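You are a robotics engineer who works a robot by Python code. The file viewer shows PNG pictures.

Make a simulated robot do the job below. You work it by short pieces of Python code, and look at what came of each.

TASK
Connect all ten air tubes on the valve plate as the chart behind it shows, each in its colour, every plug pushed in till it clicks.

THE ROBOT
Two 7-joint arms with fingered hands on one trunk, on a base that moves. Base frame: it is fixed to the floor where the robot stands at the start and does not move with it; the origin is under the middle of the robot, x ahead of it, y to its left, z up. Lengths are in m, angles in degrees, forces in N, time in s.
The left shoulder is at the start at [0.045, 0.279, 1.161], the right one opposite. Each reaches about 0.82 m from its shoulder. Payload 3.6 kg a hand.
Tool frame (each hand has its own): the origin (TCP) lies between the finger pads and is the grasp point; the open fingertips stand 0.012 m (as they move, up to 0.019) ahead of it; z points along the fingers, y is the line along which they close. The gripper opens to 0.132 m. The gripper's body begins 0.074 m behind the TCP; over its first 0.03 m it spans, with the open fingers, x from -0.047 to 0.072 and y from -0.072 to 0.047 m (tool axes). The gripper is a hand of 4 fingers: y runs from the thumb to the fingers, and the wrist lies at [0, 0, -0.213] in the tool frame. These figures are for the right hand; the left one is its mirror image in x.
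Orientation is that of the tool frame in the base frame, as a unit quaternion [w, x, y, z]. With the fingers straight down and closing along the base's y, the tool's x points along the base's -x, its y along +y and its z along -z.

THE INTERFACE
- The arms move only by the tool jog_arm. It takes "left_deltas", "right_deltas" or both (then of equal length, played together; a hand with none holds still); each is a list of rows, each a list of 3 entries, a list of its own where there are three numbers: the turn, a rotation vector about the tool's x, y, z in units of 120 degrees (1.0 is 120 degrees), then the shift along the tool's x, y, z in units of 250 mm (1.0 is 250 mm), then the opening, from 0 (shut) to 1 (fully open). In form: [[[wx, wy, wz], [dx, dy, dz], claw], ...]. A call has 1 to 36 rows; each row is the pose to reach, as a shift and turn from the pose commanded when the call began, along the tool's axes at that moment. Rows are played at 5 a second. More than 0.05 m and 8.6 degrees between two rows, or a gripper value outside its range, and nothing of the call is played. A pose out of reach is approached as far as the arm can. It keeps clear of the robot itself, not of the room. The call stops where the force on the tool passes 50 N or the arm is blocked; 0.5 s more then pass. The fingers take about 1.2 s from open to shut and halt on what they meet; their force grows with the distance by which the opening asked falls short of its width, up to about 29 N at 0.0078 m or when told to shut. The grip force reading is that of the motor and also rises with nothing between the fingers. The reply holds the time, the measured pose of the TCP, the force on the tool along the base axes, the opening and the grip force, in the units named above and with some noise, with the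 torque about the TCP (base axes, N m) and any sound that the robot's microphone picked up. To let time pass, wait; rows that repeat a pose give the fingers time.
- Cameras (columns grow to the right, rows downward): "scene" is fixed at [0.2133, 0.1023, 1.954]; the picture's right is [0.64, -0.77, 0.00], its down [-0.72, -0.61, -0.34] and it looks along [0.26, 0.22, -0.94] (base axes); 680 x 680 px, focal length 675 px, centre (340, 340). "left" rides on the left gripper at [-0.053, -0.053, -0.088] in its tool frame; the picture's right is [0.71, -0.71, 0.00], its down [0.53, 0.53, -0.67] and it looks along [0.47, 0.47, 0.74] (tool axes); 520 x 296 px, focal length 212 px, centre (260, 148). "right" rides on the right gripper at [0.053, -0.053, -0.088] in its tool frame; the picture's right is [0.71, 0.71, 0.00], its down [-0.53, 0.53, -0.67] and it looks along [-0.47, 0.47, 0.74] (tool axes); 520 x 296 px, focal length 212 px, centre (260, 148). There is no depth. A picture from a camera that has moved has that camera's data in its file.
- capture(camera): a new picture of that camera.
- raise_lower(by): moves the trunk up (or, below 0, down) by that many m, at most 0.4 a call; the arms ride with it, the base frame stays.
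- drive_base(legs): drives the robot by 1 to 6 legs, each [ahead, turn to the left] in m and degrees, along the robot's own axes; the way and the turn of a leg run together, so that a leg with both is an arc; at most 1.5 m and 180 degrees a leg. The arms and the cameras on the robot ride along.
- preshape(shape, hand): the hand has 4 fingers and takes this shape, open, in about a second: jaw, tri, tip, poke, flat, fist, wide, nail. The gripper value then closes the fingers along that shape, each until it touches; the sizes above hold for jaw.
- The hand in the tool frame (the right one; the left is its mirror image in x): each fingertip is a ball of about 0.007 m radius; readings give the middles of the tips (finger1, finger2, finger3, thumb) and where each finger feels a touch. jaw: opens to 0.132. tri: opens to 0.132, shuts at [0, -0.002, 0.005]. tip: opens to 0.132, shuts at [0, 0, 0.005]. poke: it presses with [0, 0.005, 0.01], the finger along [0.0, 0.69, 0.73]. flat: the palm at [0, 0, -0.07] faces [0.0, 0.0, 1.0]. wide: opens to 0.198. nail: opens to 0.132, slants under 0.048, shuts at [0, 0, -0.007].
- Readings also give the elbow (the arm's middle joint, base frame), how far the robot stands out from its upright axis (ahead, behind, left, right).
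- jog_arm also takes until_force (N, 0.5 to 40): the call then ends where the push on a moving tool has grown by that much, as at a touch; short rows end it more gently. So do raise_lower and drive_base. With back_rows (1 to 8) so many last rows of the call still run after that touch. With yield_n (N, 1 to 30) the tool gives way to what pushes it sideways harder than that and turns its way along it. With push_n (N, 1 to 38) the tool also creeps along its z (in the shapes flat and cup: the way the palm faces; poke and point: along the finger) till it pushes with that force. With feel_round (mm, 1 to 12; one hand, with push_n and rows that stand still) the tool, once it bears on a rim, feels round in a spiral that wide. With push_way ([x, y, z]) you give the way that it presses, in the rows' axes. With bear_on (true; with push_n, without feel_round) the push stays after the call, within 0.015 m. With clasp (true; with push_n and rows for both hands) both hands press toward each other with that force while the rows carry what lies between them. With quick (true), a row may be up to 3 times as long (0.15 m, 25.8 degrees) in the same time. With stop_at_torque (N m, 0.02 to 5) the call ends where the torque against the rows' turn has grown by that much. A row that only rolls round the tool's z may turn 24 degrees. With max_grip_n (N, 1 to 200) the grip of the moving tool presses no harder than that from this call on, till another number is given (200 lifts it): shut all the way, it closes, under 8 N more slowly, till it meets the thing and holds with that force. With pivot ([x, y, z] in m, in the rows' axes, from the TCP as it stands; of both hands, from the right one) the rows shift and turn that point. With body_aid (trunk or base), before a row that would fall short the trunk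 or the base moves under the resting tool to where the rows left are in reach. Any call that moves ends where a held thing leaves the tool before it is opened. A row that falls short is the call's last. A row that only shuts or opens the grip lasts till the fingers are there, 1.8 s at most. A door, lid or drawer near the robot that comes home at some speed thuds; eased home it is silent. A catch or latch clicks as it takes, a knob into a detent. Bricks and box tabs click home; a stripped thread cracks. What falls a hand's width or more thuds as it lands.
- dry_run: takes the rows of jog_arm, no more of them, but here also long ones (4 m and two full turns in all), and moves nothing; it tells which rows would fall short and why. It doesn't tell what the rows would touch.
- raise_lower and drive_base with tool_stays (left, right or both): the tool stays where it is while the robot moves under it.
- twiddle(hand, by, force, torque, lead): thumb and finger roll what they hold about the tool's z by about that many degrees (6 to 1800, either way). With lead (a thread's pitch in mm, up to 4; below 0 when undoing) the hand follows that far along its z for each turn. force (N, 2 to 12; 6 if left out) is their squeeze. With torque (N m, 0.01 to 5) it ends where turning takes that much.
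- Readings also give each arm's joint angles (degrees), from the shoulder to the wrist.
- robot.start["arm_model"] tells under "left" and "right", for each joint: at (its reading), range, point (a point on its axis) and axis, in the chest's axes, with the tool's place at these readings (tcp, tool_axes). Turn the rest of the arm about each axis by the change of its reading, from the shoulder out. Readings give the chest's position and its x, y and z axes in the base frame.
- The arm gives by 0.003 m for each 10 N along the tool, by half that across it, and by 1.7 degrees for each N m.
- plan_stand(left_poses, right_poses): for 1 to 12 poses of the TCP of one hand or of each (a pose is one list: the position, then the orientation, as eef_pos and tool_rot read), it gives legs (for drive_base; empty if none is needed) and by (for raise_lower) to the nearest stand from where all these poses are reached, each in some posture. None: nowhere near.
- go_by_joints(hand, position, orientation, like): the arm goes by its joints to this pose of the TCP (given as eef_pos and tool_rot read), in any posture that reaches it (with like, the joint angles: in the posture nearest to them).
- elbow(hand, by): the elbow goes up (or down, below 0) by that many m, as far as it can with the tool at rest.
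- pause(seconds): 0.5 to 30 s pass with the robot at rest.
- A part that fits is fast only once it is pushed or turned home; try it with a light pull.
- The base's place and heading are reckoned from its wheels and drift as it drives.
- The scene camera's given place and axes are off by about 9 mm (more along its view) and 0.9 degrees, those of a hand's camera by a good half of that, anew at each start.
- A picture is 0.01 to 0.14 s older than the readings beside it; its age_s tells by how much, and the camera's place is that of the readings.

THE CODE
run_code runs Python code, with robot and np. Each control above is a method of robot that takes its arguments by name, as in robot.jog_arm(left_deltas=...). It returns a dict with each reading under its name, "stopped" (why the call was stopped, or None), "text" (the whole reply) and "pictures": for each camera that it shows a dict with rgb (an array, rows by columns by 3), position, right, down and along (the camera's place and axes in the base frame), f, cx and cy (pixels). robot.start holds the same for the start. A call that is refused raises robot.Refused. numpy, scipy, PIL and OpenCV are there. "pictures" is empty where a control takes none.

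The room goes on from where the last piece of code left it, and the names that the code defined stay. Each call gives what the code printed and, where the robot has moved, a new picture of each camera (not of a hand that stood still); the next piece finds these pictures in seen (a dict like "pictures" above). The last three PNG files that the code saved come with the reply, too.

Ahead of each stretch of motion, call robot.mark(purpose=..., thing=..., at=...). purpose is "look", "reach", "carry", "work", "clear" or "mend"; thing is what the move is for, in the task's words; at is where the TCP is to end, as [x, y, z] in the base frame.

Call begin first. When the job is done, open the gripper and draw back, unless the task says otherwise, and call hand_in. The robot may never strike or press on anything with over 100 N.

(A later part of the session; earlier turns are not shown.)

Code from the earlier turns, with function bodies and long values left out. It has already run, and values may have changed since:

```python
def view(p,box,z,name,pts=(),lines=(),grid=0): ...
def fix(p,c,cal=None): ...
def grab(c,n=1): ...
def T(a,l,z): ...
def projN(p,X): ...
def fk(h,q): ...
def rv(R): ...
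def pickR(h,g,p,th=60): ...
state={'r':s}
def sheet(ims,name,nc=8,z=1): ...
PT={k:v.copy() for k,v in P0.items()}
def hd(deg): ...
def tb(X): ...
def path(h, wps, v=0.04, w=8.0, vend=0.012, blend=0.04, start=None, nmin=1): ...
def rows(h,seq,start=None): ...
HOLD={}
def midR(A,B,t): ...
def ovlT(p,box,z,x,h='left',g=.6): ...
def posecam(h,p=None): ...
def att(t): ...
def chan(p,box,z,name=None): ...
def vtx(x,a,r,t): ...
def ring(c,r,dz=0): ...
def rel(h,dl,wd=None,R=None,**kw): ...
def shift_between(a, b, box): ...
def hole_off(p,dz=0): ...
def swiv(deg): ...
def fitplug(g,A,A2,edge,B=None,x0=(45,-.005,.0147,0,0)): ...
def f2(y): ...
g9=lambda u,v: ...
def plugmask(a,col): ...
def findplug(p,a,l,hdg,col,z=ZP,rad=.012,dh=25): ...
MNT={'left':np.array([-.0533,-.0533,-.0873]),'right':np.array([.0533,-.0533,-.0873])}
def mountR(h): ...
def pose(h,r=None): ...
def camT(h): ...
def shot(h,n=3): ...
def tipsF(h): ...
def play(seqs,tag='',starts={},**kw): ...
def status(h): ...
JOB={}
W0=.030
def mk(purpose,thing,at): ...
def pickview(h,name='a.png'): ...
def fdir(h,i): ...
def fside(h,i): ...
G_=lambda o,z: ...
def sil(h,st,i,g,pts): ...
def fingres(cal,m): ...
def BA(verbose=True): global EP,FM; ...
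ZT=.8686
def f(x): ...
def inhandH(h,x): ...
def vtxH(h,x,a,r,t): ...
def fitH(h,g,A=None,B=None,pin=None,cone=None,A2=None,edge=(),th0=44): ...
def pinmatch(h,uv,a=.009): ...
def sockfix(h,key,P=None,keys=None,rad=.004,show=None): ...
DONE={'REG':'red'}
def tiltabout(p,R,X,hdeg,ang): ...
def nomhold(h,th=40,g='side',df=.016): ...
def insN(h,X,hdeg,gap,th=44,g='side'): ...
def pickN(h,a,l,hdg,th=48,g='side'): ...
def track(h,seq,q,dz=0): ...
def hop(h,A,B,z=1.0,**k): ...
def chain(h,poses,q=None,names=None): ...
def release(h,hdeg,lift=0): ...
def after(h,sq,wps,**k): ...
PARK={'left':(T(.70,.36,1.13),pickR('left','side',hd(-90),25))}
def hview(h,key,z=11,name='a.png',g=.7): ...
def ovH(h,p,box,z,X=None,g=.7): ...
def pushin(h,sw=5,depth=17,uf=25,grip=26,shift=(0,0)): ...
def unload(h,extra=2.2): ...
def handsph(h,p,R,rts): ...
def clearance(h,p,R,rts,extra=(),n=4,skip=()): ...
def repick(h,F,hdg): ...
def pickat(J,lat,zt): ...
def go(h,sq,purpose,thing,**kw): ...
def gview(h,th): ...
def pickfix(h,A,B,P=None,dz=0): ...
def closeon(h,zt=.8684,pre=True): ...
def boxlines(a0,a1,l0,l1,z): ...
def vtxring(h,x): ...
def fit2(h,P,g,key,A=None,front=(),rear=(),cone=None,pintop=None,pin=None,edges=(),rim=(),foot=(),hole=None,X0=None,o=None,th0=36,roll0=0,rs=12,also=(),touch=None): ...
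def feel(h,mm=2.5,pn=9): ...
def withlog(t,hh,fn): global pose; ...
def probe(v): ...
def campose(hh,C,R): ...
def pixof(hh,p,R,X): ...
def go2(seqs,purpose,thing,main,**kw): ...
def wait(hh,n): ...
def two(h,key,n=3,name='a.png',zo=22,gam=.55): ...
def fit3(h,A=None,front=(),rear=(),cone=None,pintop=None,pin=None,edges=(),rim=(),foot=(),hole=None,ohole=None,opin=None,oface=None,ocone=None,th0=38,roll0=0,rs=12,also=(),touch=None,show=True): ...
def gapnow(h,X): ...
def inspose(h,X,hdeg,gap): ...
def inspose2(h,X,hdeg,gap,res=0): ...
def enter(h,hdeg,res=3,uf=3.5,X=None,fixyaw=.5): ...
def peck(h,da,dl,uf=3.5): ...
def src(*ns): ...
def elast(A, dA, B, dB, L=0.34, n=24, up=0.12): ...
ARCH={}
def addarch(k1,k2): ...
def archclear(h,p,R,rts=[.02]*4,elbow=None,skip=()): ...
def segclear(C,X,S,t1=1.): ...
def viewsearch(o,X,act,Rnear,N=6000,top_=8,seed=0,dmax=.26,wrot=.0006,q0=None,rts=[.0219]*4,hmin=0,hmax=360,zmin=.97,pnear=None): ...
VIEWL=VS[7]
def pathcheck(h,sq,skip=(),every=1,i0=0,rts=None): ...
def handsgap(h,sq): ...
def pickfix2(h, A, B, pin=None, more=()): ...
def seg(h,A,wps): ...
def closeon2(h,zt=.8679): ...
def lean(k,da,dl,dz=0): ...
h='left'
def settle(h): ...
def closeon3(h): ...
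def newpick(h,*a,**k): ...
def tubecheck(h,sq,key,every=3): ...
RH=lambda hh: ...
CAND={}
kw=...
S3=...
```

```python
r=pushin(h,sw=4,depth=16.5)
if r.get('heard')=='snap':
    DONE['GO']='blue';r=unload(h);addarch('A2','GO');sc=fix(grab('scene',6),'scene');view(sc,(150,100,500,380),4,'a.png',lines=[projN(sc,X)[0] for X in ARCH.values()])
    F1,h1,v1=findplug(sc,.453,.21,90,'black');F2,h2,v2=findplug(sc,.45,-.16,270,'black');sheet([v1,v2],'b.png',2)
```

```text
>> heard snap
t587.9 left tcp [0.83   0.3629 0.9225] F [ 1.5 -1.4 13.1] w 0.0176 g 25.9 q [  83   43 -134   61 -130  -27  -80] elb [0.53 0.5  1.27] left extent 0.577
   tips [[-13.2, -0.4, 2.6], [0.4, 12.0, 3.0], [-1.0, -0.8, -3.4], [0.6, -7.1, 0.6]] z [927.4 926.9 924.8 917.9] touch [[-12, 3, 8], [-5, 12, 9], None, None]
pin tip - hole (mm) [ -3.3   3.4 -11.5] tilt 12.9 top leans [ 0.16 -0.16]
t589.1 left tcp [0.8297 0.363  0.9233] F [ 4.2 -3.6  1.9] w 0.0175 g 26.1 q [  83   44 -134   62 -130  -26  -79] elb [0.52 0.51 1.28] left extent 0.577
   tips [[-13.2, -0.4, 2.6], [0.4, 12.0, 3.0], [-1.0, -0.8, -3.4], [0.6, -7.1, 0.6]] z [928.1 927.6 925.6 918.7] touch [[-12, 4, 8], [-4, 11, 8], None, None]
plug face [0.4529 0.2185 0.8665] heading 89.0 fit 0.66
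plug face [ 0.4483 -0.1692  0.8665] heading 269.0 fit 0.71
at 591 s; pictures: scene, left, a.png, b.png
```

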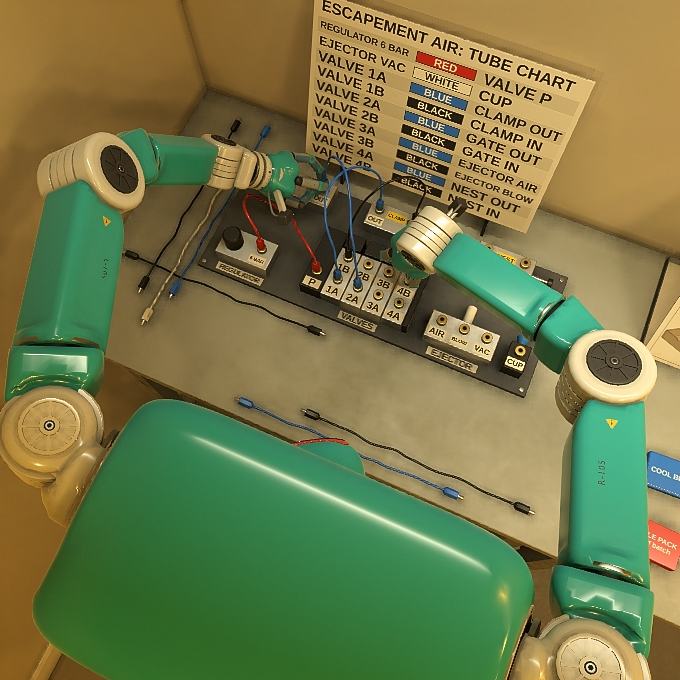

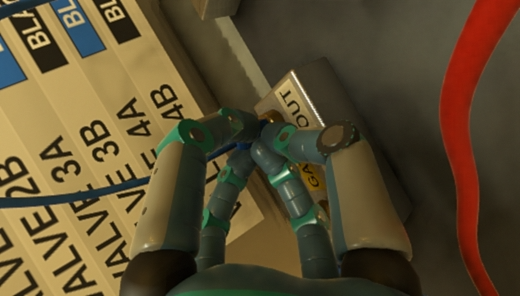

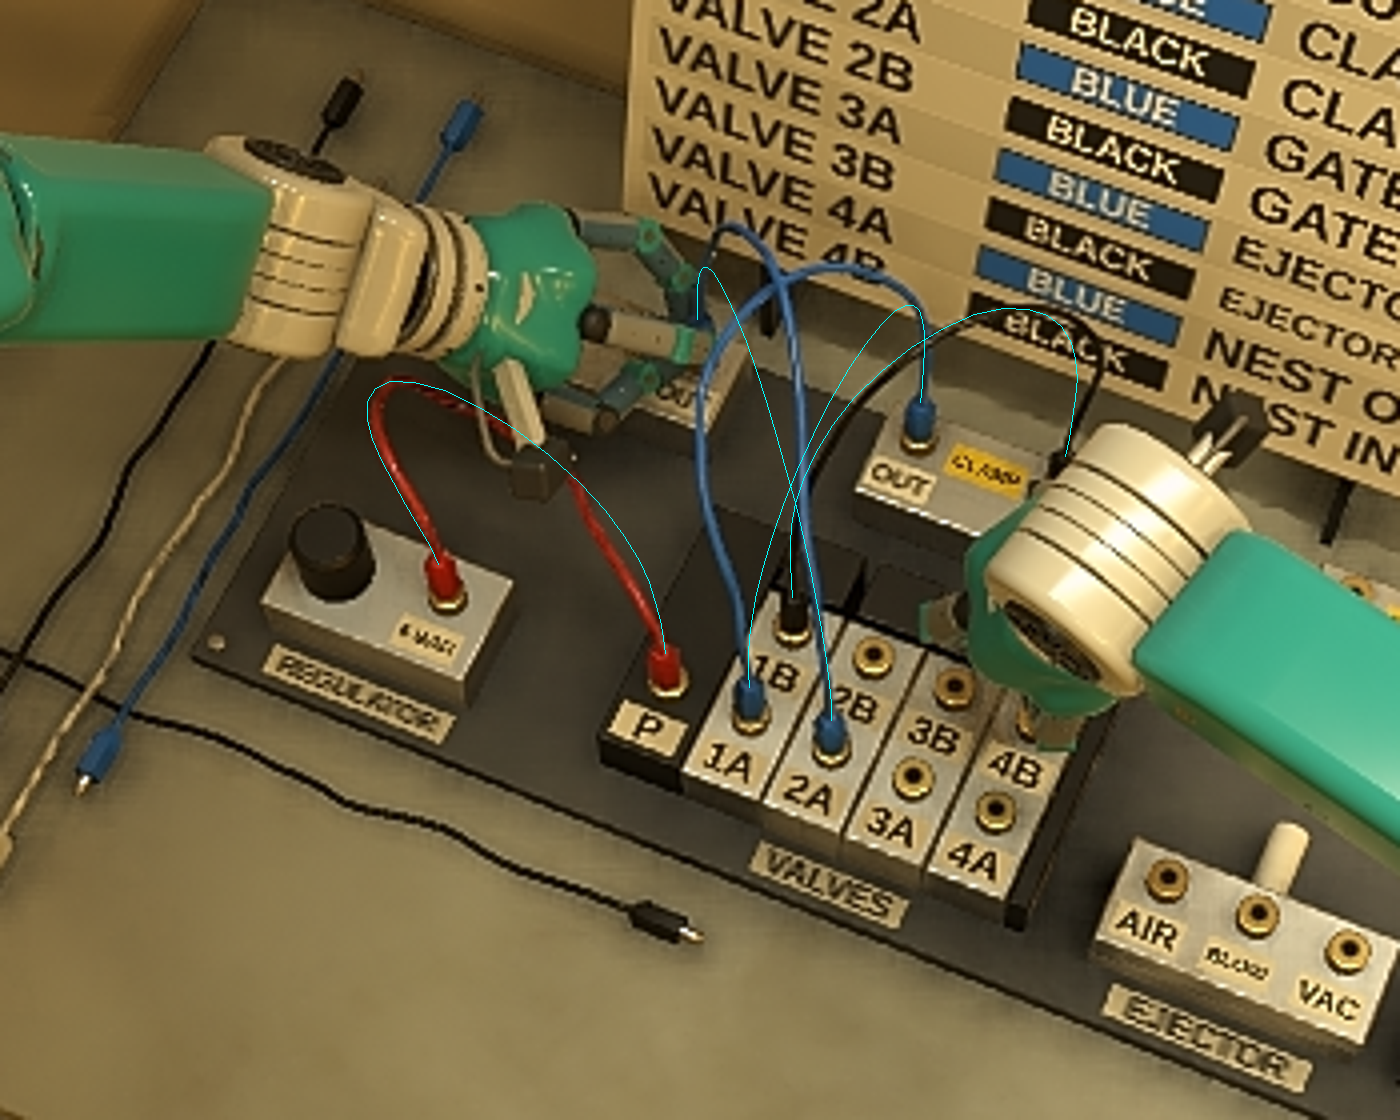

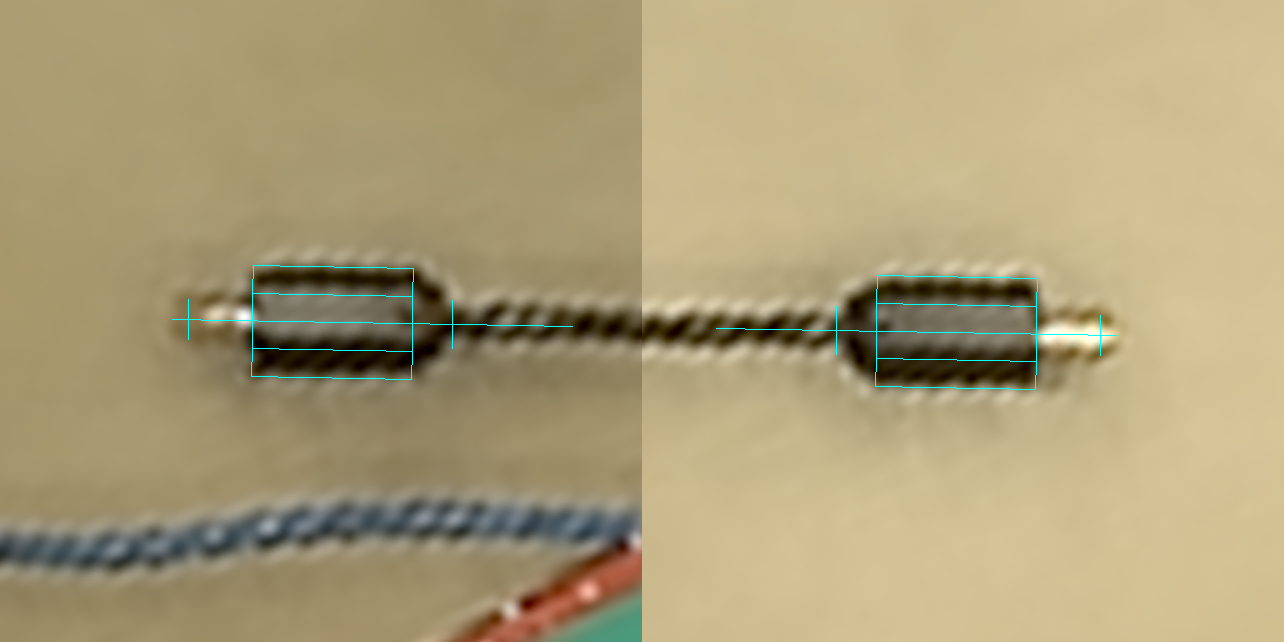

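```python
lean(('A1','CO'),.002,.036,-.003);lean(('A2','GO'),.012,-.002,.008)
HOLD['right']=nomhold('right',38)
for hh in(232,236,240):
    p,R=inspose2('right',PT['B2'],hh,-.011,9);print(hh,clearance('right',p,R,[.013,.013,.004,.006],skip=('B2',),n=4),archclear('right',p,R,[.013,.013,.004,.006])[:2])
act=inspose2('right',PT['B2'],236,.008,2);qL=np.array([74,39,-83,51,-78,84,-29.])
VS=viewsearch('left',PT['B2'],act,[pickR('left','side',hd(195),40),PARK['left'][1],VIEWL[1],pickR('left','side',hd(220),15),pose('left')[1]],N=90000,hmin=45,hmax=135,dmax=.32,q0=qL)
view(sc,(150,100,500,380),3,'a.png',lines=[projN(sc,X)[0] for X in ARCH.values()])
```

```text
232 [('A2', 1.6, 'f4.1.2'), ('B3', 2.1, 'f3.1.0'), ('valve', 7.6, 'f4.0.0'), ('A3', 8.6, 'f4.1.8')] [('A2-GO', -6, 'f1.2.2'), ('B1-CI', 22, 'f1.1.0')]
236 [('B3', 2.1, 'f3.1.0'), ('A2', 4.3, 'f4.1.2'), ('A3', 7.2, 'f4.1.8'), ('valve', 7.6, 'f4.0.0')] [('A2-GO', -4, 'f1.2.2'), ('B1-CI', 23, 'f1.1.0')]
240 [('B3', 2.1, 'f3.1.0'), ('A3', 6.4, 'f4.1.8'), ('A2', 7.0, 'f4.1.2'), ('valve', 7.6, 'f4.0.0')] [('A2-GO', -3, 'f1.2.2'), ('B1-CI', 25, 'f1.0.8')]
0 cost 0.240 az 63 el 26 d 0.222 rot 29 [461. 145.] tcp [0.72  0.375 0.951] z [-0.39 -0.01 -0.92] ('REG', 25.0, 'f2.0.0') ('REG-P', 16, 'f2.1.0') [ 73  34 -81  43 -79  94  -4] [0.54 0.46 1.23]
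1 cost 0.246 az 60 el 30 d 0.221 rot 16 [458. 130.] tcp [0.733 0.374 0.946] z [-0.2  -0.05 -0.98] ('REG', 25.2, 'f2.0.5') ('REG-P', 14, 'f2.2.0') [ 72  42 -81  59 -82  82  -8] [0.52 0.5  1.24]
2 cost 0.247 az 57 el 30 d 0.234 rot 13 [478.  64.] tcp [0.733 0.387 0.973] z [-0.4  -0.08 -0.91] ('chart', 21.3, 'palm') ('REG-P', 17, 'f2.2.0') [ 76  32 -82  33 -74  97 -31] [0.54 0.45 1.24]
3 cost 0.249 az 63 el 41 d 0.243 rot 32 [489.  41.] tcp [0.779 0.398 0.954] z [ 0.28 -0.33 -0.9 ] ('gate', 38.0, 'f2.0.0') ('REG-P', 13, 'palm') [ 64  58 -77  76 -82  47 -56] [0.47 0.58 1.24]
4 cost 0.263 az 65 el 27 d 0.236 rot 34 [433. 164.] tcp [0.725 0.38  0.949] z [-0.3  -0.03 -0.95] ('REG', 23.3, 'f2.0.0') ('REG-P', 16, 'f2.1.0') [ 72  39 -80  52 -80  89   6] [0.53 0.48 1.23]
5 cost 0.274 az 59 el 37 d 0.246 rot 11 [464. 100.] tcp [0.746 0.391 0.972] z [-0.07 -0.05 -1.  ] ('chart', 36.6, 'cam') ('REG-P', 15, 'palm') [ 73  48 -80  67 -84  78 -15] [0.51 0.53 1.26]
6 cost 0.276 az 63 el 30 d 0.233 rot 19 [382.  55.] tcp [0.725 0.363 0.972] z [-0.28 -0.41 -0.87] ('REG', 42.1, 'f2.0.5') ('REG-P', 13, 'f2.2.0') [ 71  45 -80  52 -59  83 -24] [0.51 0.52 1.24]
7 cost 0.278 az 74 el 38 d 0.255 rot 66 [452.  99.] tcp [0.812 0.379 0.959] z [ 0.58 -0.7  -0.43] ('GI', 24.7, 'f2.1.0') ('A2-GO', 20, 'f4.0.0') [  39   50  -47   67  -49   33 -122] [0.42 0.58 1.13]
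1813 candidates {'REG-P': 242, 'P': 39, 'A1-CO': 13, 'A2-GO': 20, 'chart': 30, 'REG': 15, 'B1-CI': 1, 'ik': 21, 'knob': 22}
at 591 s; pictures: a.png
```

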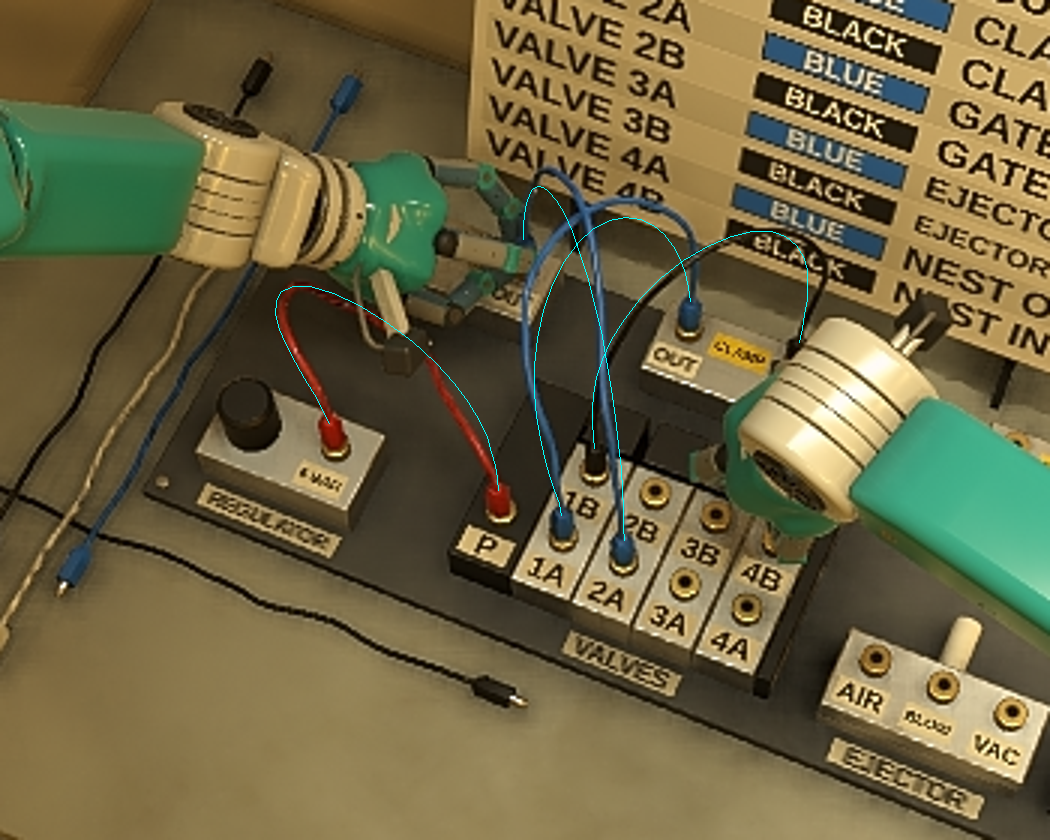

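```python
lean(('A1','CO'),.006,.046,-.003);lean(('A2','GO'),.018,-.002,.012)
pL,RL=pose('left');best_=None
for vi in(5,2,1):
  V=VS[vi];print('view',vi,'rot',np.degrees(np.linalg.norm(rv(RL.T@V[1]))).round(),archclear('left',*V)[:2])
  for via in[(.78,.455,1.03,.25,.765,.46,1.06,.7),(.79,.44,1.04,.2,.77,.44,1.08,.7)]:
    sqL=after('left',release('left',132),[(T(*via[:3]),midR(RL,V[1],via[3]),W0),(T(*via[4:7]),midR(RL,V[1],via[7]),W0),(V[0]+T(.012,.02,.035),V[1],W0),(V[0],V[1],W0)]);CAND[vi,via]=sqL
    pathcheck('left',sqL,skip=('GO',),i0=3)
JOB['right']={};J=newpick('right',F1+hd(h1)*.0005,h1,47);J['thing']='black tube plug for VALVE 2B';pR,RR=pose('right');ph=pickat(J,.0155,ZT+.005)
sqR=path('right',[(T(.69,.11,1.01),midR(RR,J['R'],.25),W0),(T(.53,.14,.975),midR(RR,J['R'],.9),W0),(ph+T(.004,-.004,.025),J['R'],W0),(ph,J['R'],W0)]);pathcheck('right',sqR)
```

```text
view 5 rot 144.0 [('REG-P', 15, 'palm'), ('A2-GO', 41, 'f4.2.0')]
left 27 rows; err 0.2950 margin 0 elbow l 0.39..0.57 [(-16, 'REG-P', 'cam', 6), (19, 'A2-GO', 'f1.0.0', 3), (25.4, 'GI', 'f3.1.0', 3), (26.8, 'chart', 'cam', 23), (29.6, 'gate', 'f3.1.0', 3), (48.3, 'REG', 'f2.0.0', 26)]
left 27 rows; err 0.2883 margin 0 elbow l 0.39..0.57 [(-10, 'REG-P', 'cam', 6), (19, 'A2-GO', 'f1.0.0', 3), (25.4, 'GI', 'f3.1.0', 3), (26.3, 'chart', 'cam', 23), (29.6, 'gate', 'f3.1.0', 3), (48.3, 'REG', 'f2.0.0', 26)]
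view 2 rot 155.0 [('REG-P', 17, 'f2.2.0'), ('A2-GO', 36, 'cam')]
left 28 rows; err 0.3073 margin 0 elbow l 0.39..0.56 [(-15, 'REG-P', 'cam', 6), (13.1, 'chart', 'palm', 25), (19, 'A2-GO', 'f1.0.0', 3), (25.4, 'GI', 'f3.1.0', 3), (29.6, 'gate', 'f3.1.0', 3), (44.5, 'REG', 'f2.0.0', 27)]
left 28 rows; err 0.2980 margin 0 elbow l 0.39..0.56 [(-9, 'REG-P', 'cam', 5), (13.1, 'chart', 'palm', 24), (19, 'A2-GO', 'f1.0.0', 3), (25.4, 'GI', 'f3.1.0', 3), (29.6, 'gate', 'f3.1.0', 3), (44.5, 'REG', 'f2.0.0', 27)]
view 1 rot 156.0 [('REG-P', 15, 'palm'), ('A2-GO', 29, 'cam')]
left 28 rows; err 0.3147 margin 0 elbow l 0.38..0.57 [(-16, 'REG-P', 'cam', 6), (19, 'A2-GO', 'f1.0.0', 3), (25.1, 'REG', 'f2.0.5', 27), (25.4, 'GI', 'f3.1.0', 3), (28.4, 'chart', 'cam', 24), (29.6, 'gate', 'f3.1.0', 3)]
left 28 rows; err 0.3056 margin 0 elbow l 0.38..0.57 [(-11, 'REG-P', 'cam', 6), (19, 'A2-GO', 'f1.0.0', 3), (25.1, 'REG', 'f2.0.5', 27), (25.4, 'GI', 'f3.1.0', 3), (27.9, 'chart', 'cam', 24), (29.6, 'gate', 'f3.1.0', 3)]
right 12 rows; err 0.0000 margin 21 elbow l -0.29..-0.16 [(6.2, 'table', 'f1.1.0', 11), (46, 'A2-GO', 'f3.1.8', 0), (49.8, 'B4', 'f2.0.0', 0), (53.1, 'A4', 'f2.0.0', 0), (56.0, 'valve', 'f2.0.0', 0), (74, 'B1-CI', 'f4.2.0', 0)]
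at 593 s; pictures: none, as the robot has not moved
```

```python
def fkW(h,q):
    r=state['r'];c=np.array(r['chest position']);Rc=np.array(r['chest axes']).T;x,Rr,P,A=fk(h,np.radians(q));return c+Rc@x,Rc@Rr
qn=np.array(state['r']['left_joint angles']);rl=release('left',132)
for vi in(5,2):
  V=VS[vi];qa=track('left',rl,qn)[0][-1];qb=track('left',[(V[0],V[1],0)]*4,qL)[0][-1]
  Rs=[fkW('left',qa+(qb-qa)*t) for t in(.25,.5,.75)];print([(tb(p).round(2),tb(R[:,2]).round(2),tb(R@MNT['left']).round(2)) for p,R in Rs])
  for vv in [[(.795,.415,1.035),(.785,.415,1.07),(.765,.415,1.07)],[(.80,.42,1.03),(.79,.43,1.075),(.77,.43,1.075)]]:
    sqL=after('left',rl,[(T(*x),R,W0) for x,(p,R) in zip(vv,Rs)]+[(V[0]+T(.014,.02,.04),V[1],W0),(V[0],V[1],W0)]);CAND[vi,vv[0]]=sqL
    pathcheck('left',sqL,skip=('GO',),i0=3);print('   ',track('left',sqL,qn)[0][-1].round(),robot.dry_run(left_deltas=rows('left',sqL))['text'][:170].split('\n')[0])
```

```text
[(array([0.87, 0.41, 0.99]), array([ 0.7 , -0.29, -0.65]), array([-0.08, -0.05,  0.07])), (array([0.87, 0.44, 0.98]), array([ 0.65, -0.02, -0.76]), array([-0.03, -0.06,  0.09])), (array([0.83, 0.43, 0.97]), array([ 0.35,  0.06, -0.93]), array([ 0.03, -0.04,  0.1 ]))]
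left 27 rows; err 0.0000 margin 15 elbow l 0.51..0.61 [(-15, 'REG-P', 'cam', 6), (19, 'A2-GO', 'f1.0.0', 3), (25.4, 'GI', 'f3.1.0', 3), (26.1, 'chart', 'cam', 23), (29.6, 'gate', 'f3.1.0', 3), (48.3, 'REG', 'f2.0.0', 26)]
    [  85.   48. -103.   67.  -68.   67.  -18.] every row is in reach
left 27 rows; err 0.0000 margin 15 elbow l 0.51..0.61 [(-12, 'REG-P', 'cam', 6), (19, 'A2-GO', 'f1.0.0', 3), (25.4, 'GI', 'f3.1.0', 3), (25.5, 'chart', 'cam', 23), (29.6, 'gate', 'f3.1.0', 3), (48.3, 'REG', 'f2.0.0', 26)]
    [  85.   48. -103.   67.  -68.   66.  -18.] every row is in reach
[(array([0.91, 0.44, 1.  ]), array([ 0.76, -0.14, -0.64]), array([-0.08, -0.06,  0.06])), (array([0.91, 0.49, 0.99]), array([ 0.61,  0.22, -0.76]), array([-0.01, -0.08,  0.08])), (array([0.83, 0.47, 0.96]), array([ 0.14,  0.24, -0.96]), array([ 0.06, -0.05,  0.09]))]
left 29 rows; err 0.0000 margin 10 elbow l 0.44..0.61 [(-13, 'REG-P', 'cam', 6), (12.3, 'chart', 'palm', 26), (19, 'A2-GO', 'f1.0.0', 3), (25.4, 'GI', 'f3.1.0', 3), (29.6, 'gate', 'f3.1.0', 3), (44.5, 'REG', 'f2.0.0', 28)]
    [ 80.  32. -97.  33. -61.  93. -32.] every row is in reach
left 29 rows; err 0.0000 margin 10 elbow l 0.44..0.61 [(-12, 'REG-P', 'cam', 7), (12.1, 'chart', 'cam', 25), (19, 'A2-GO', 'f1.0.0', 3), (25.4, 'GI', 'f3.1.0', 3), (29.6, 'gate', 'f3.1.0', 3), (44.5, 'REG', 'f2.0.0', 28)]
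    [ 80.  32. -97.  33. -61.  93. -32.] every row is in reach
at 597 s; pictures: scene
```

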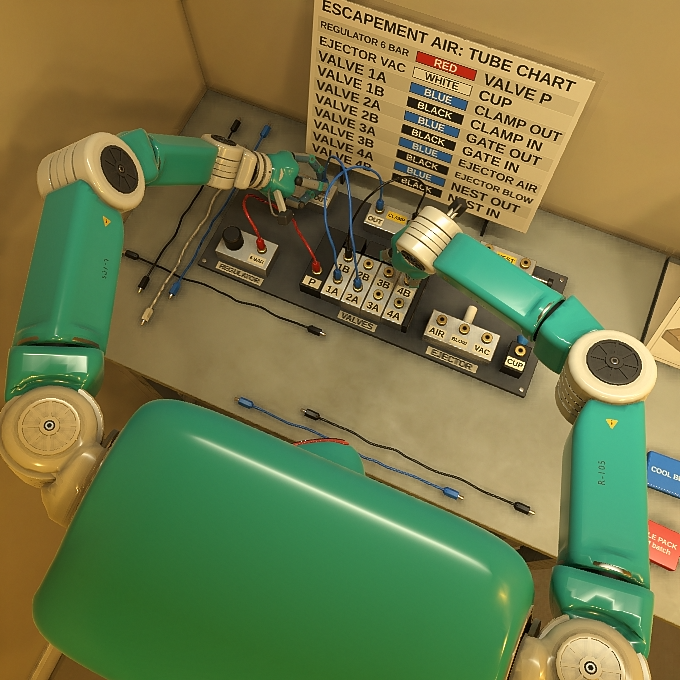

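```python
V=VS[5];VIEWL3=V;rl=release('left',132)[:3];qa=track('left',release('left',132),qn)[0][-1];qb=track('left',[(V[0],V[1],0)]*4,qL)[0][-1];Rs=[fkW('left',qa+(qb-qa)*t)[1] for t in(.2,.5,.75)]
sqL=after('left',rl,[(T(.822,.39,.975),None,W0),(T(.818,.40,1.025),Rs[0],W0),(T(.80,.405,1.048),Rs[1],W0),(T(.775,.405,1.045),Rs[2],W0),(V[0]+T(.014,.015,.035),V[1],W0),(V[0],V[1],W0)])
pathcheck('left',sqL,skip=('GO',),i0=3);print([(i,archclear('left',p,R,[.022]*4)[0]) for i,(p,R,w) in enumerate(sqL)][2::2])
```

```text
left 26 rows; err 0.0000 margin 15 elbow l 0.51..0.59 [(5, 'REG-P', 'cam', 5), (11, 'A2-GO', 'f1.0.0', 3), (25.8, 'chart', 'cam', 22), (29.1, 'GI', 'f3.1.0', 3), (35.2, 'gate', 'f4.0.5', 3), (48.3, 'REG', 'f2.0.0', 25)]
[(2, ('A2-GO', 9, 'f1.0.0')), (4, ('REG-P', 8, 'cam')), (6, ('REG-P', 12, 'cam')), (8, ('REG-P', 22, 'palm')), (10, ('REG-P', 21, 'palm')), (12, ('REG-P', 26, 'palm')), (14, ('REG-P', 27, 'f3.2.5')), (16, ('REG-P', 21, 'f3.2.2')), (18, ('REG-P', 17, 'f3.2.0')), (20, ('REG-P', 19, 'f3.2.0')), (22, ('REG-P', 24, 'f3.2.0')), (24, ('REG-P', 21, 'palm'))]
at 597 s; pictures: none, as the robot has not moved
```

```python
r=go2({'left':sqL,'right':wait('right',3)+sqR},'reach',JOB['right']['thing'],'right',max_grip_n=7)
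if r:status('left');pickview('right')
```

```text
left rows 26 err 0.0 margins [75. 68. 18. 44. 16. 47. 99.] elbow l 0.51 0.59
right rows 26 err 0.0 margins [ 90.  33.  64.  28.  22.  53. 116.] elbow l -0.289 -0.132
hands apart 0.147
t605.2 right tcp [0.4533 0.2055 0.8881] F [-0.7 -0.3 -1.6] w 0.0305 g 0.1 q [  46   20  -85  108 -144   41   58] elb [ 0.46 -0.24  1.07] left extent 0.6
   tips [[22.1, -0.5, 5.3], [-0.1, 22.3, 4.6], [-21.1, -0.3, 5.0], [-0.4, -22.2, 4.9]] z [873.4 873.5 895.7 896.4] touch []
t605.2 left tcp [0.7441 0.3917 0.9691] F [-0.5 -0.2  0.1] w 0.0295 g 0.1 q [ 72  48 -77  68 -87  79 -14] elb [0.51 0.53 1.25] left extent 0.6
   tips [[-20.9, 0.2, 6.3], [-0.9, 21.7, 5.4], [20.6, -0.3, 4.9], [0.6, -20.9, 5.2]] z [961.  964.1 966.1 963.7] touch []
at 605 s; pictures: scene, right, left, a.png
```

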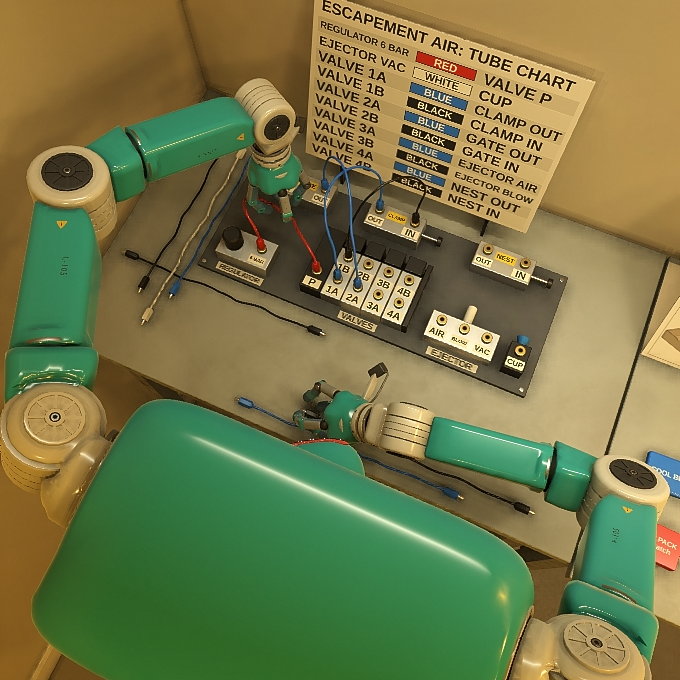

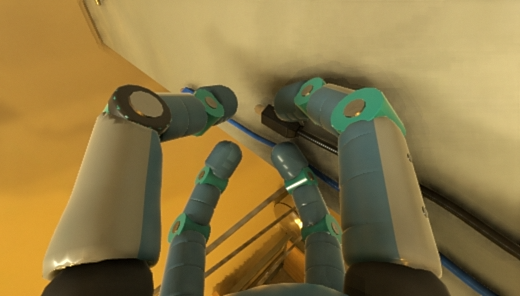

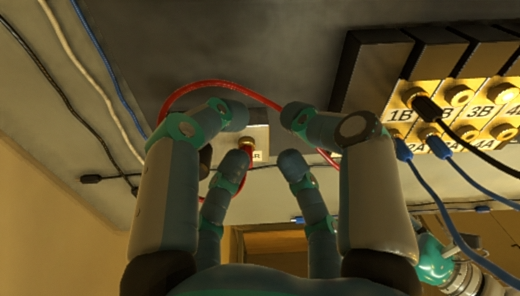

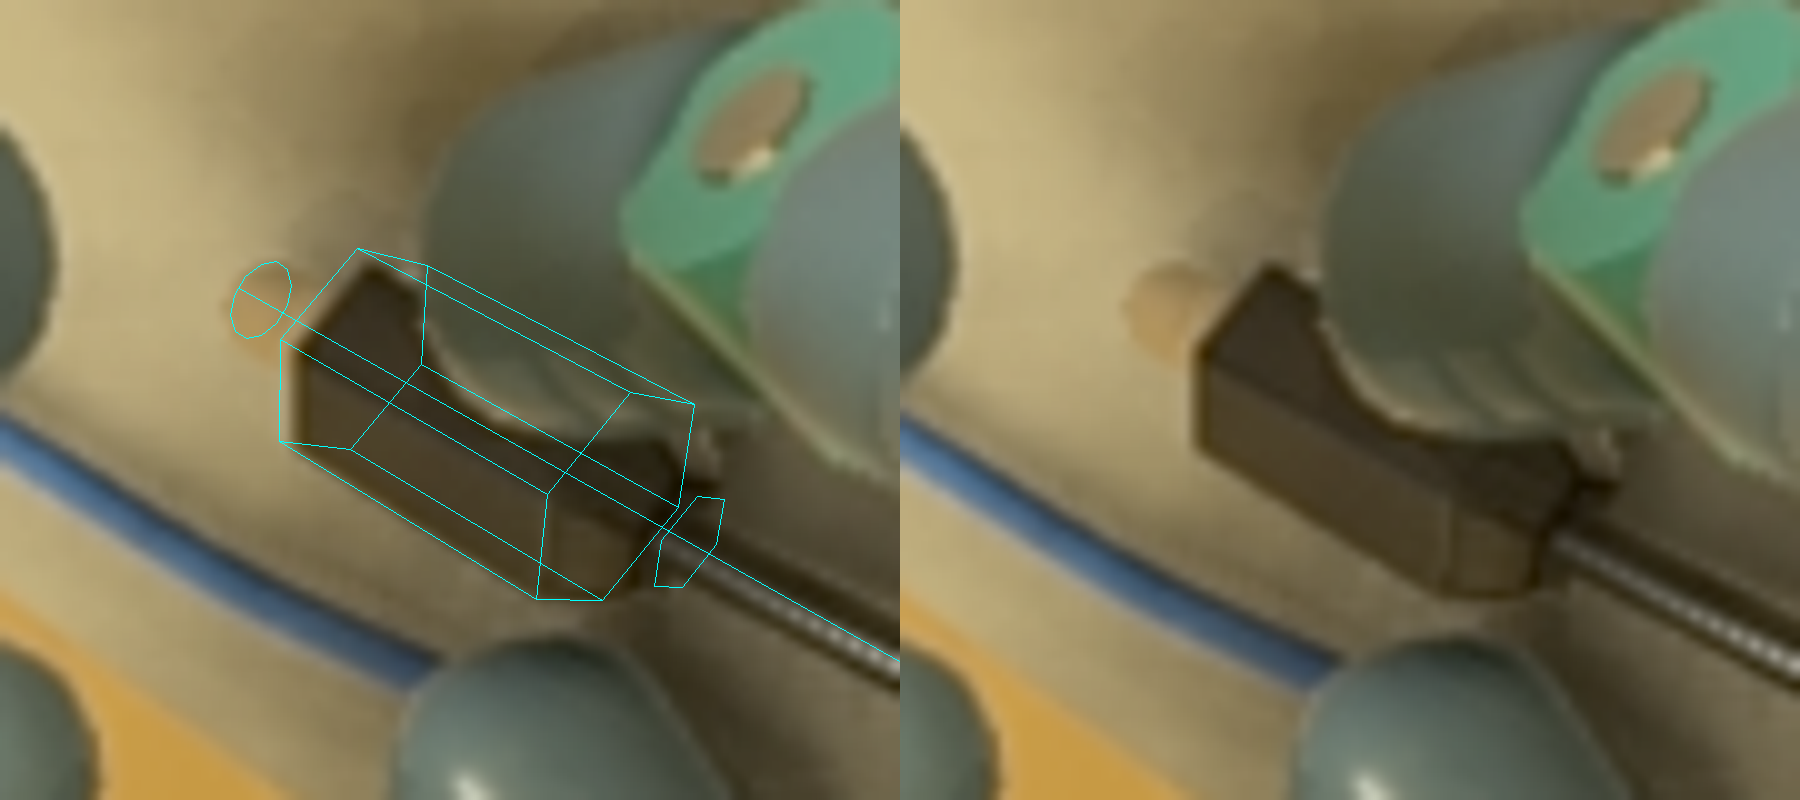

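```python
h='right';F,hg=pickfix(h,(545,600),(295,448));J=repick(h,F,hg);settle(h)
```

```text
axial -1.2 far -0.1 yaw 0.6 [ 0.1  0.  -0.2 -0.   0. ]
  >> stopped in row 5 (right hand): the force on the tool changed by as much as was asked; the commanded pose now lies on the row's line, as far along as the tool got
t606.6 right tcp [0.4518 0.2057 0.8833] F [-0.  -1.1  1. ] w 0.0299 g 0.1 q [  46   20  -85  107 -143   39   56] elb [ 0.47 -0.24  1.07] left extent 0.6
   tips [[22.1, -0.5, 5.3], [-0.3, 20.7, 4.8], [-21.1, -0.3, 5.0], [-0.4, -22.2, 4.9]] z [868.4 869.5 891.  891.5] touch []
tip z at touch 0.8688
at 607 s; pictures: scene, right, a.png
```

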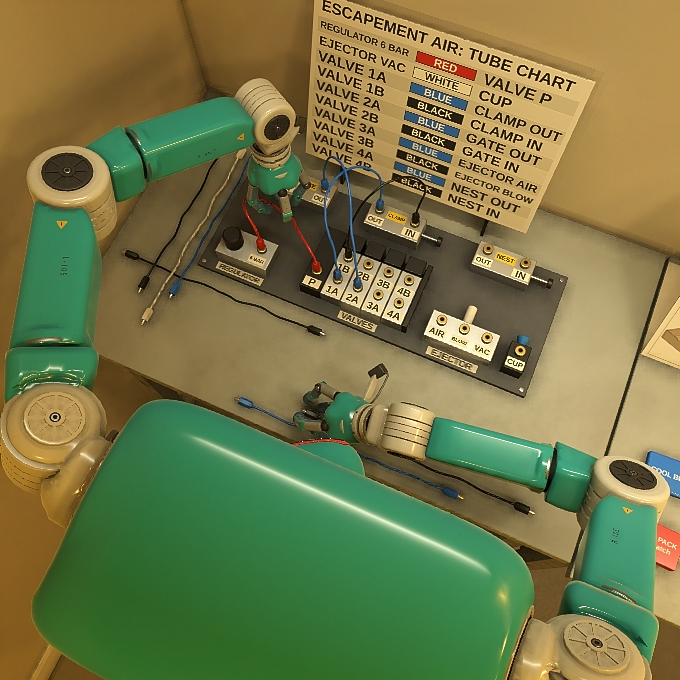

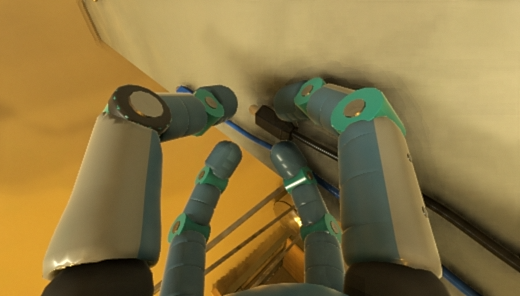

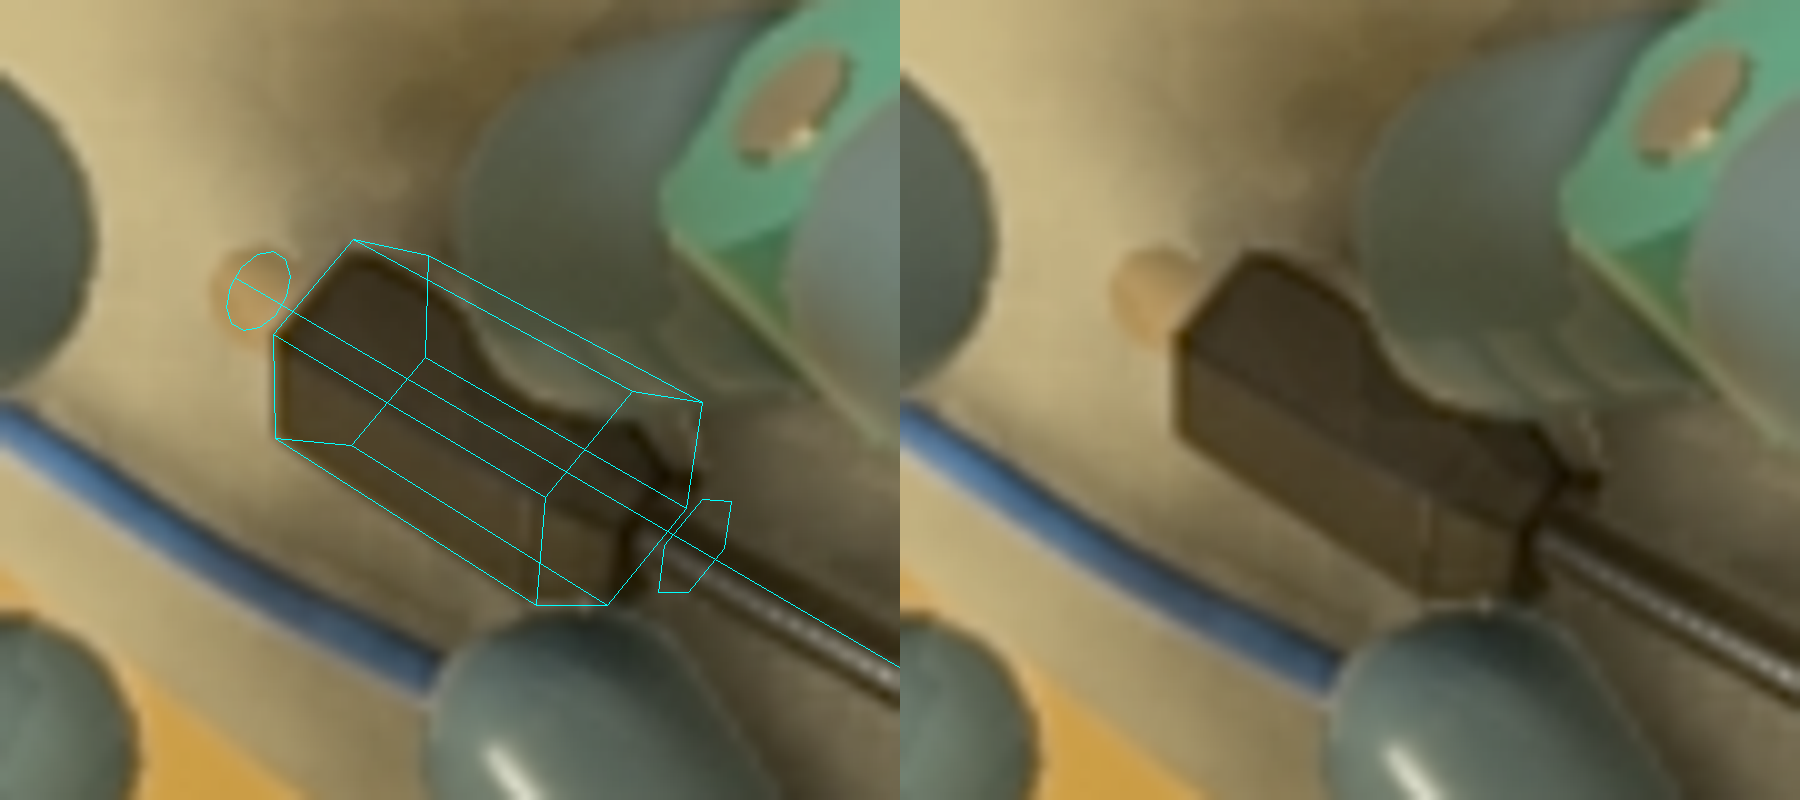

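```python
F,hg=pickfix(h,(528,602),(277,437));J=repick(h,F,hg);J['ztouch']=.8678;r=closeon3(h)
```

```text
axial -0.1 far -0.1 yaw -0.6 [ 0.1  0.  -0.2  0.  -0. ]
t612.7 right tcp [0.453  0.2054 0.8805] F [ 0.5 -0.8  2.5] w 0.0134 g 7.0 q [  45   20  -85  107 -144   39   56] elb [ 0.46 -0.24  1.07] left extent 0.6
   tips [[14.1, -0.3, 6.1], [0.2, 12.6, 5.0], [-4.2, 0.3, 1.0], [0.0, -8.5, 3.0]] z [869.2 870.4 881.8 882.8] touch [[12, 4, 7], [5, 12, 8], None, None]
at 614 s; pictures: scene, right, a.png
```

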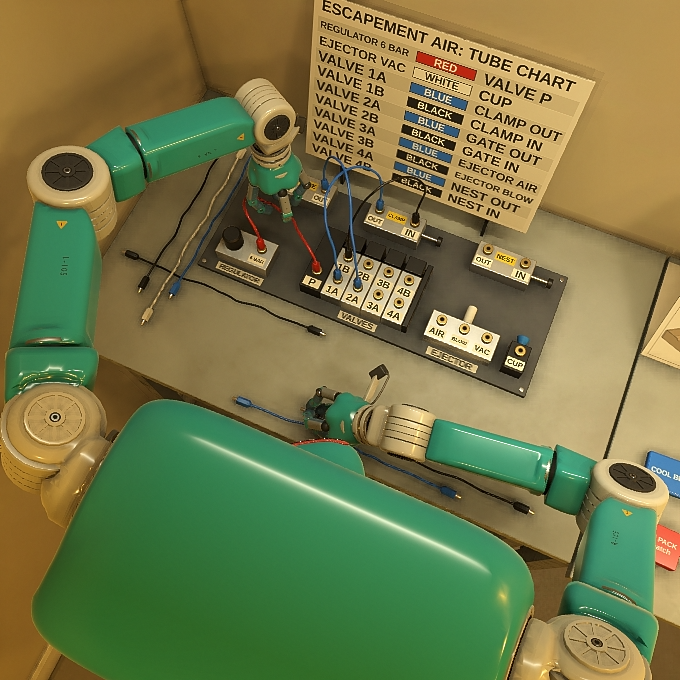

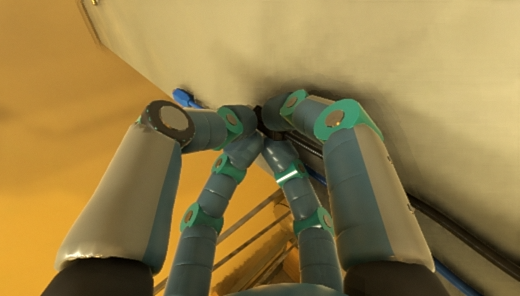

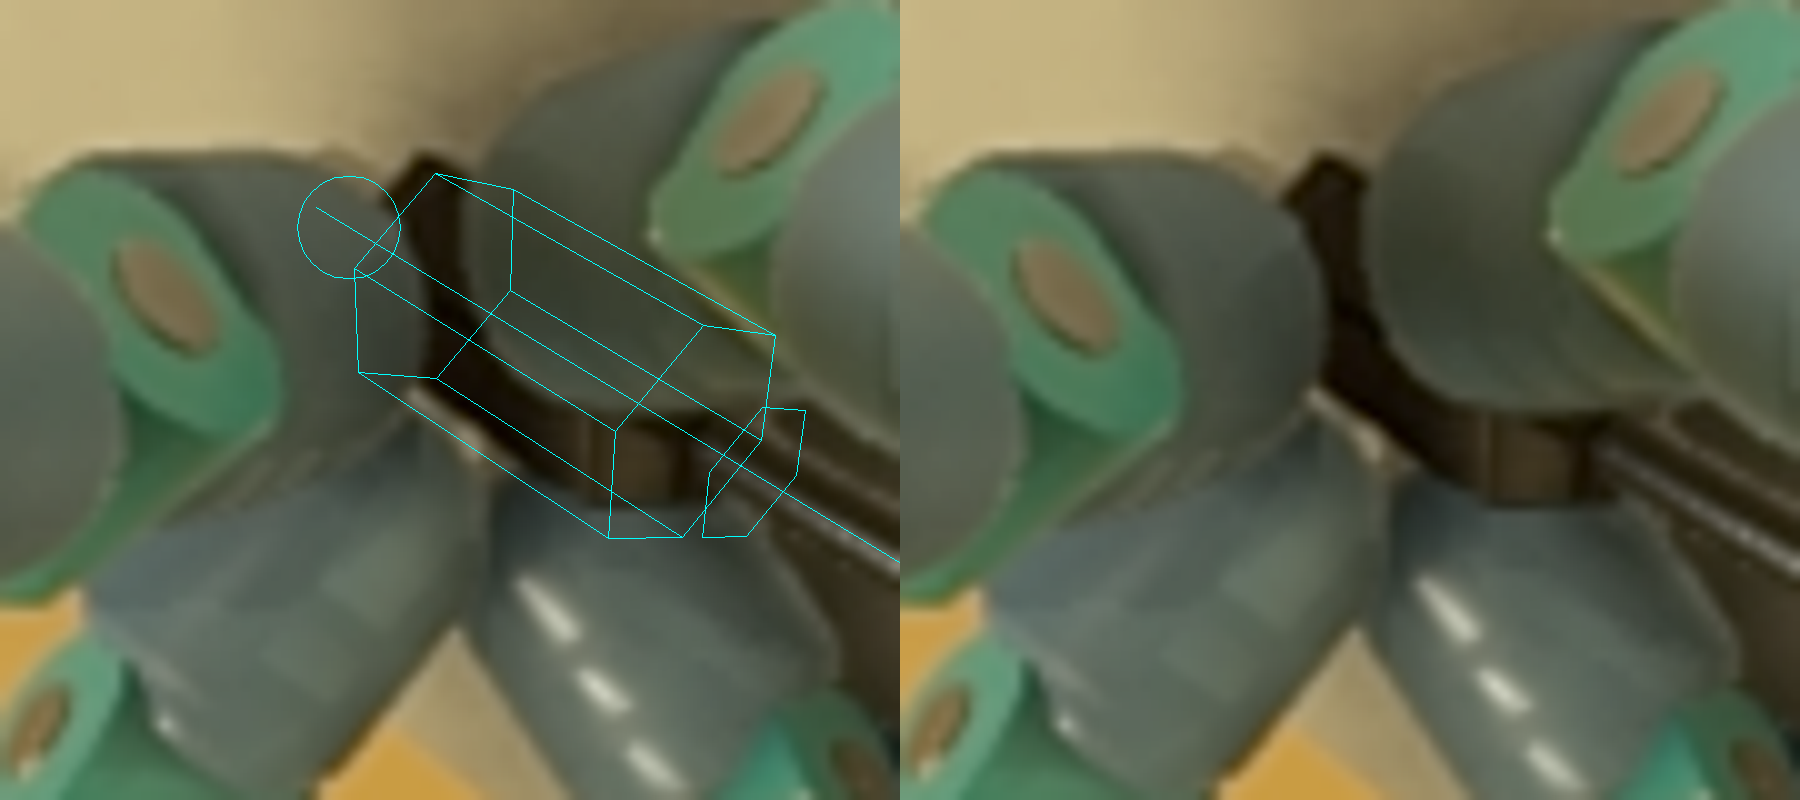

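```python
HOLD[h]=nomhold(h,40,df=.0175);HOLD[h]['x'][4]=0;JOB[h]['thing']='black tube plug into VALVE 2B'
p0,R0=pose(h);ph,Rh=inspose2(h,PT['B2']+T(.001,-.0015,.001),237,.008,3);R250=insN(h,PT['B2'],255,.008,41)[1]
sq=path(h,[(p0+T(.004,.006,.028),R0,0),(T(.485,.30,.945),midR(R0,R250,.3),0),(T(.515,.35,.965),midR(R0,R250,.68),0),(T(.585,.23,.975),R250,0),(T(.68,.165,.972),midR(R250,Rh,.7),0),(ph+T(-.003,-.012,.018),Rh,0),(ph,Rh,0)]);pathcheck(h,sq,i0=2)
if handsgap(h,sq)>.015:
    r=go(h,sq,'carry',JOB[h]['thing'],max_grip_n=9)
    if r:two(h,'B2')
```

```text
right 29 rows; err 0.0000 margin 18 elbow l -0.23..-0.07 [(-6, 'A2-GO', 'f1.2.0', 28), (9.0, 'A2', 'f4.1.2', 28), (21.1, 'B2', 'f4.0.0', 28), (21.5, 'B3', 'f3.1.0', 28), (29, 'B1-CI', 'f1.0.5', 28), (31.7, 'A3', 'f4.1.2', 27)]
other hand 0.118
rows 29 err 0.0 margins [89. 21. 49. 36. 19. 72. 87.] elbow l -0.231 -0.073
t623.9 right tcp [0.7214 0.2115 0.9401] F [-0.7  0.7 -0.6] w 0.0125 g 9.4 q [  75   16  -92   74 -132   26  -93] elb [ 0.54 -0.17  1.2 ] left extent 0.6
   tips [[14.1, -0.3, 6.1], [0.3, 12.4, 5.7], [-3.2, 0.4, 0.7], [0.2, -8.2, 3.3]] z [943.2 942.8 938.2 933.7] touch [[12, 4, 8], [4, 11, 9], None, None]
at 626 s; pictures: scene, right, a.png
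```

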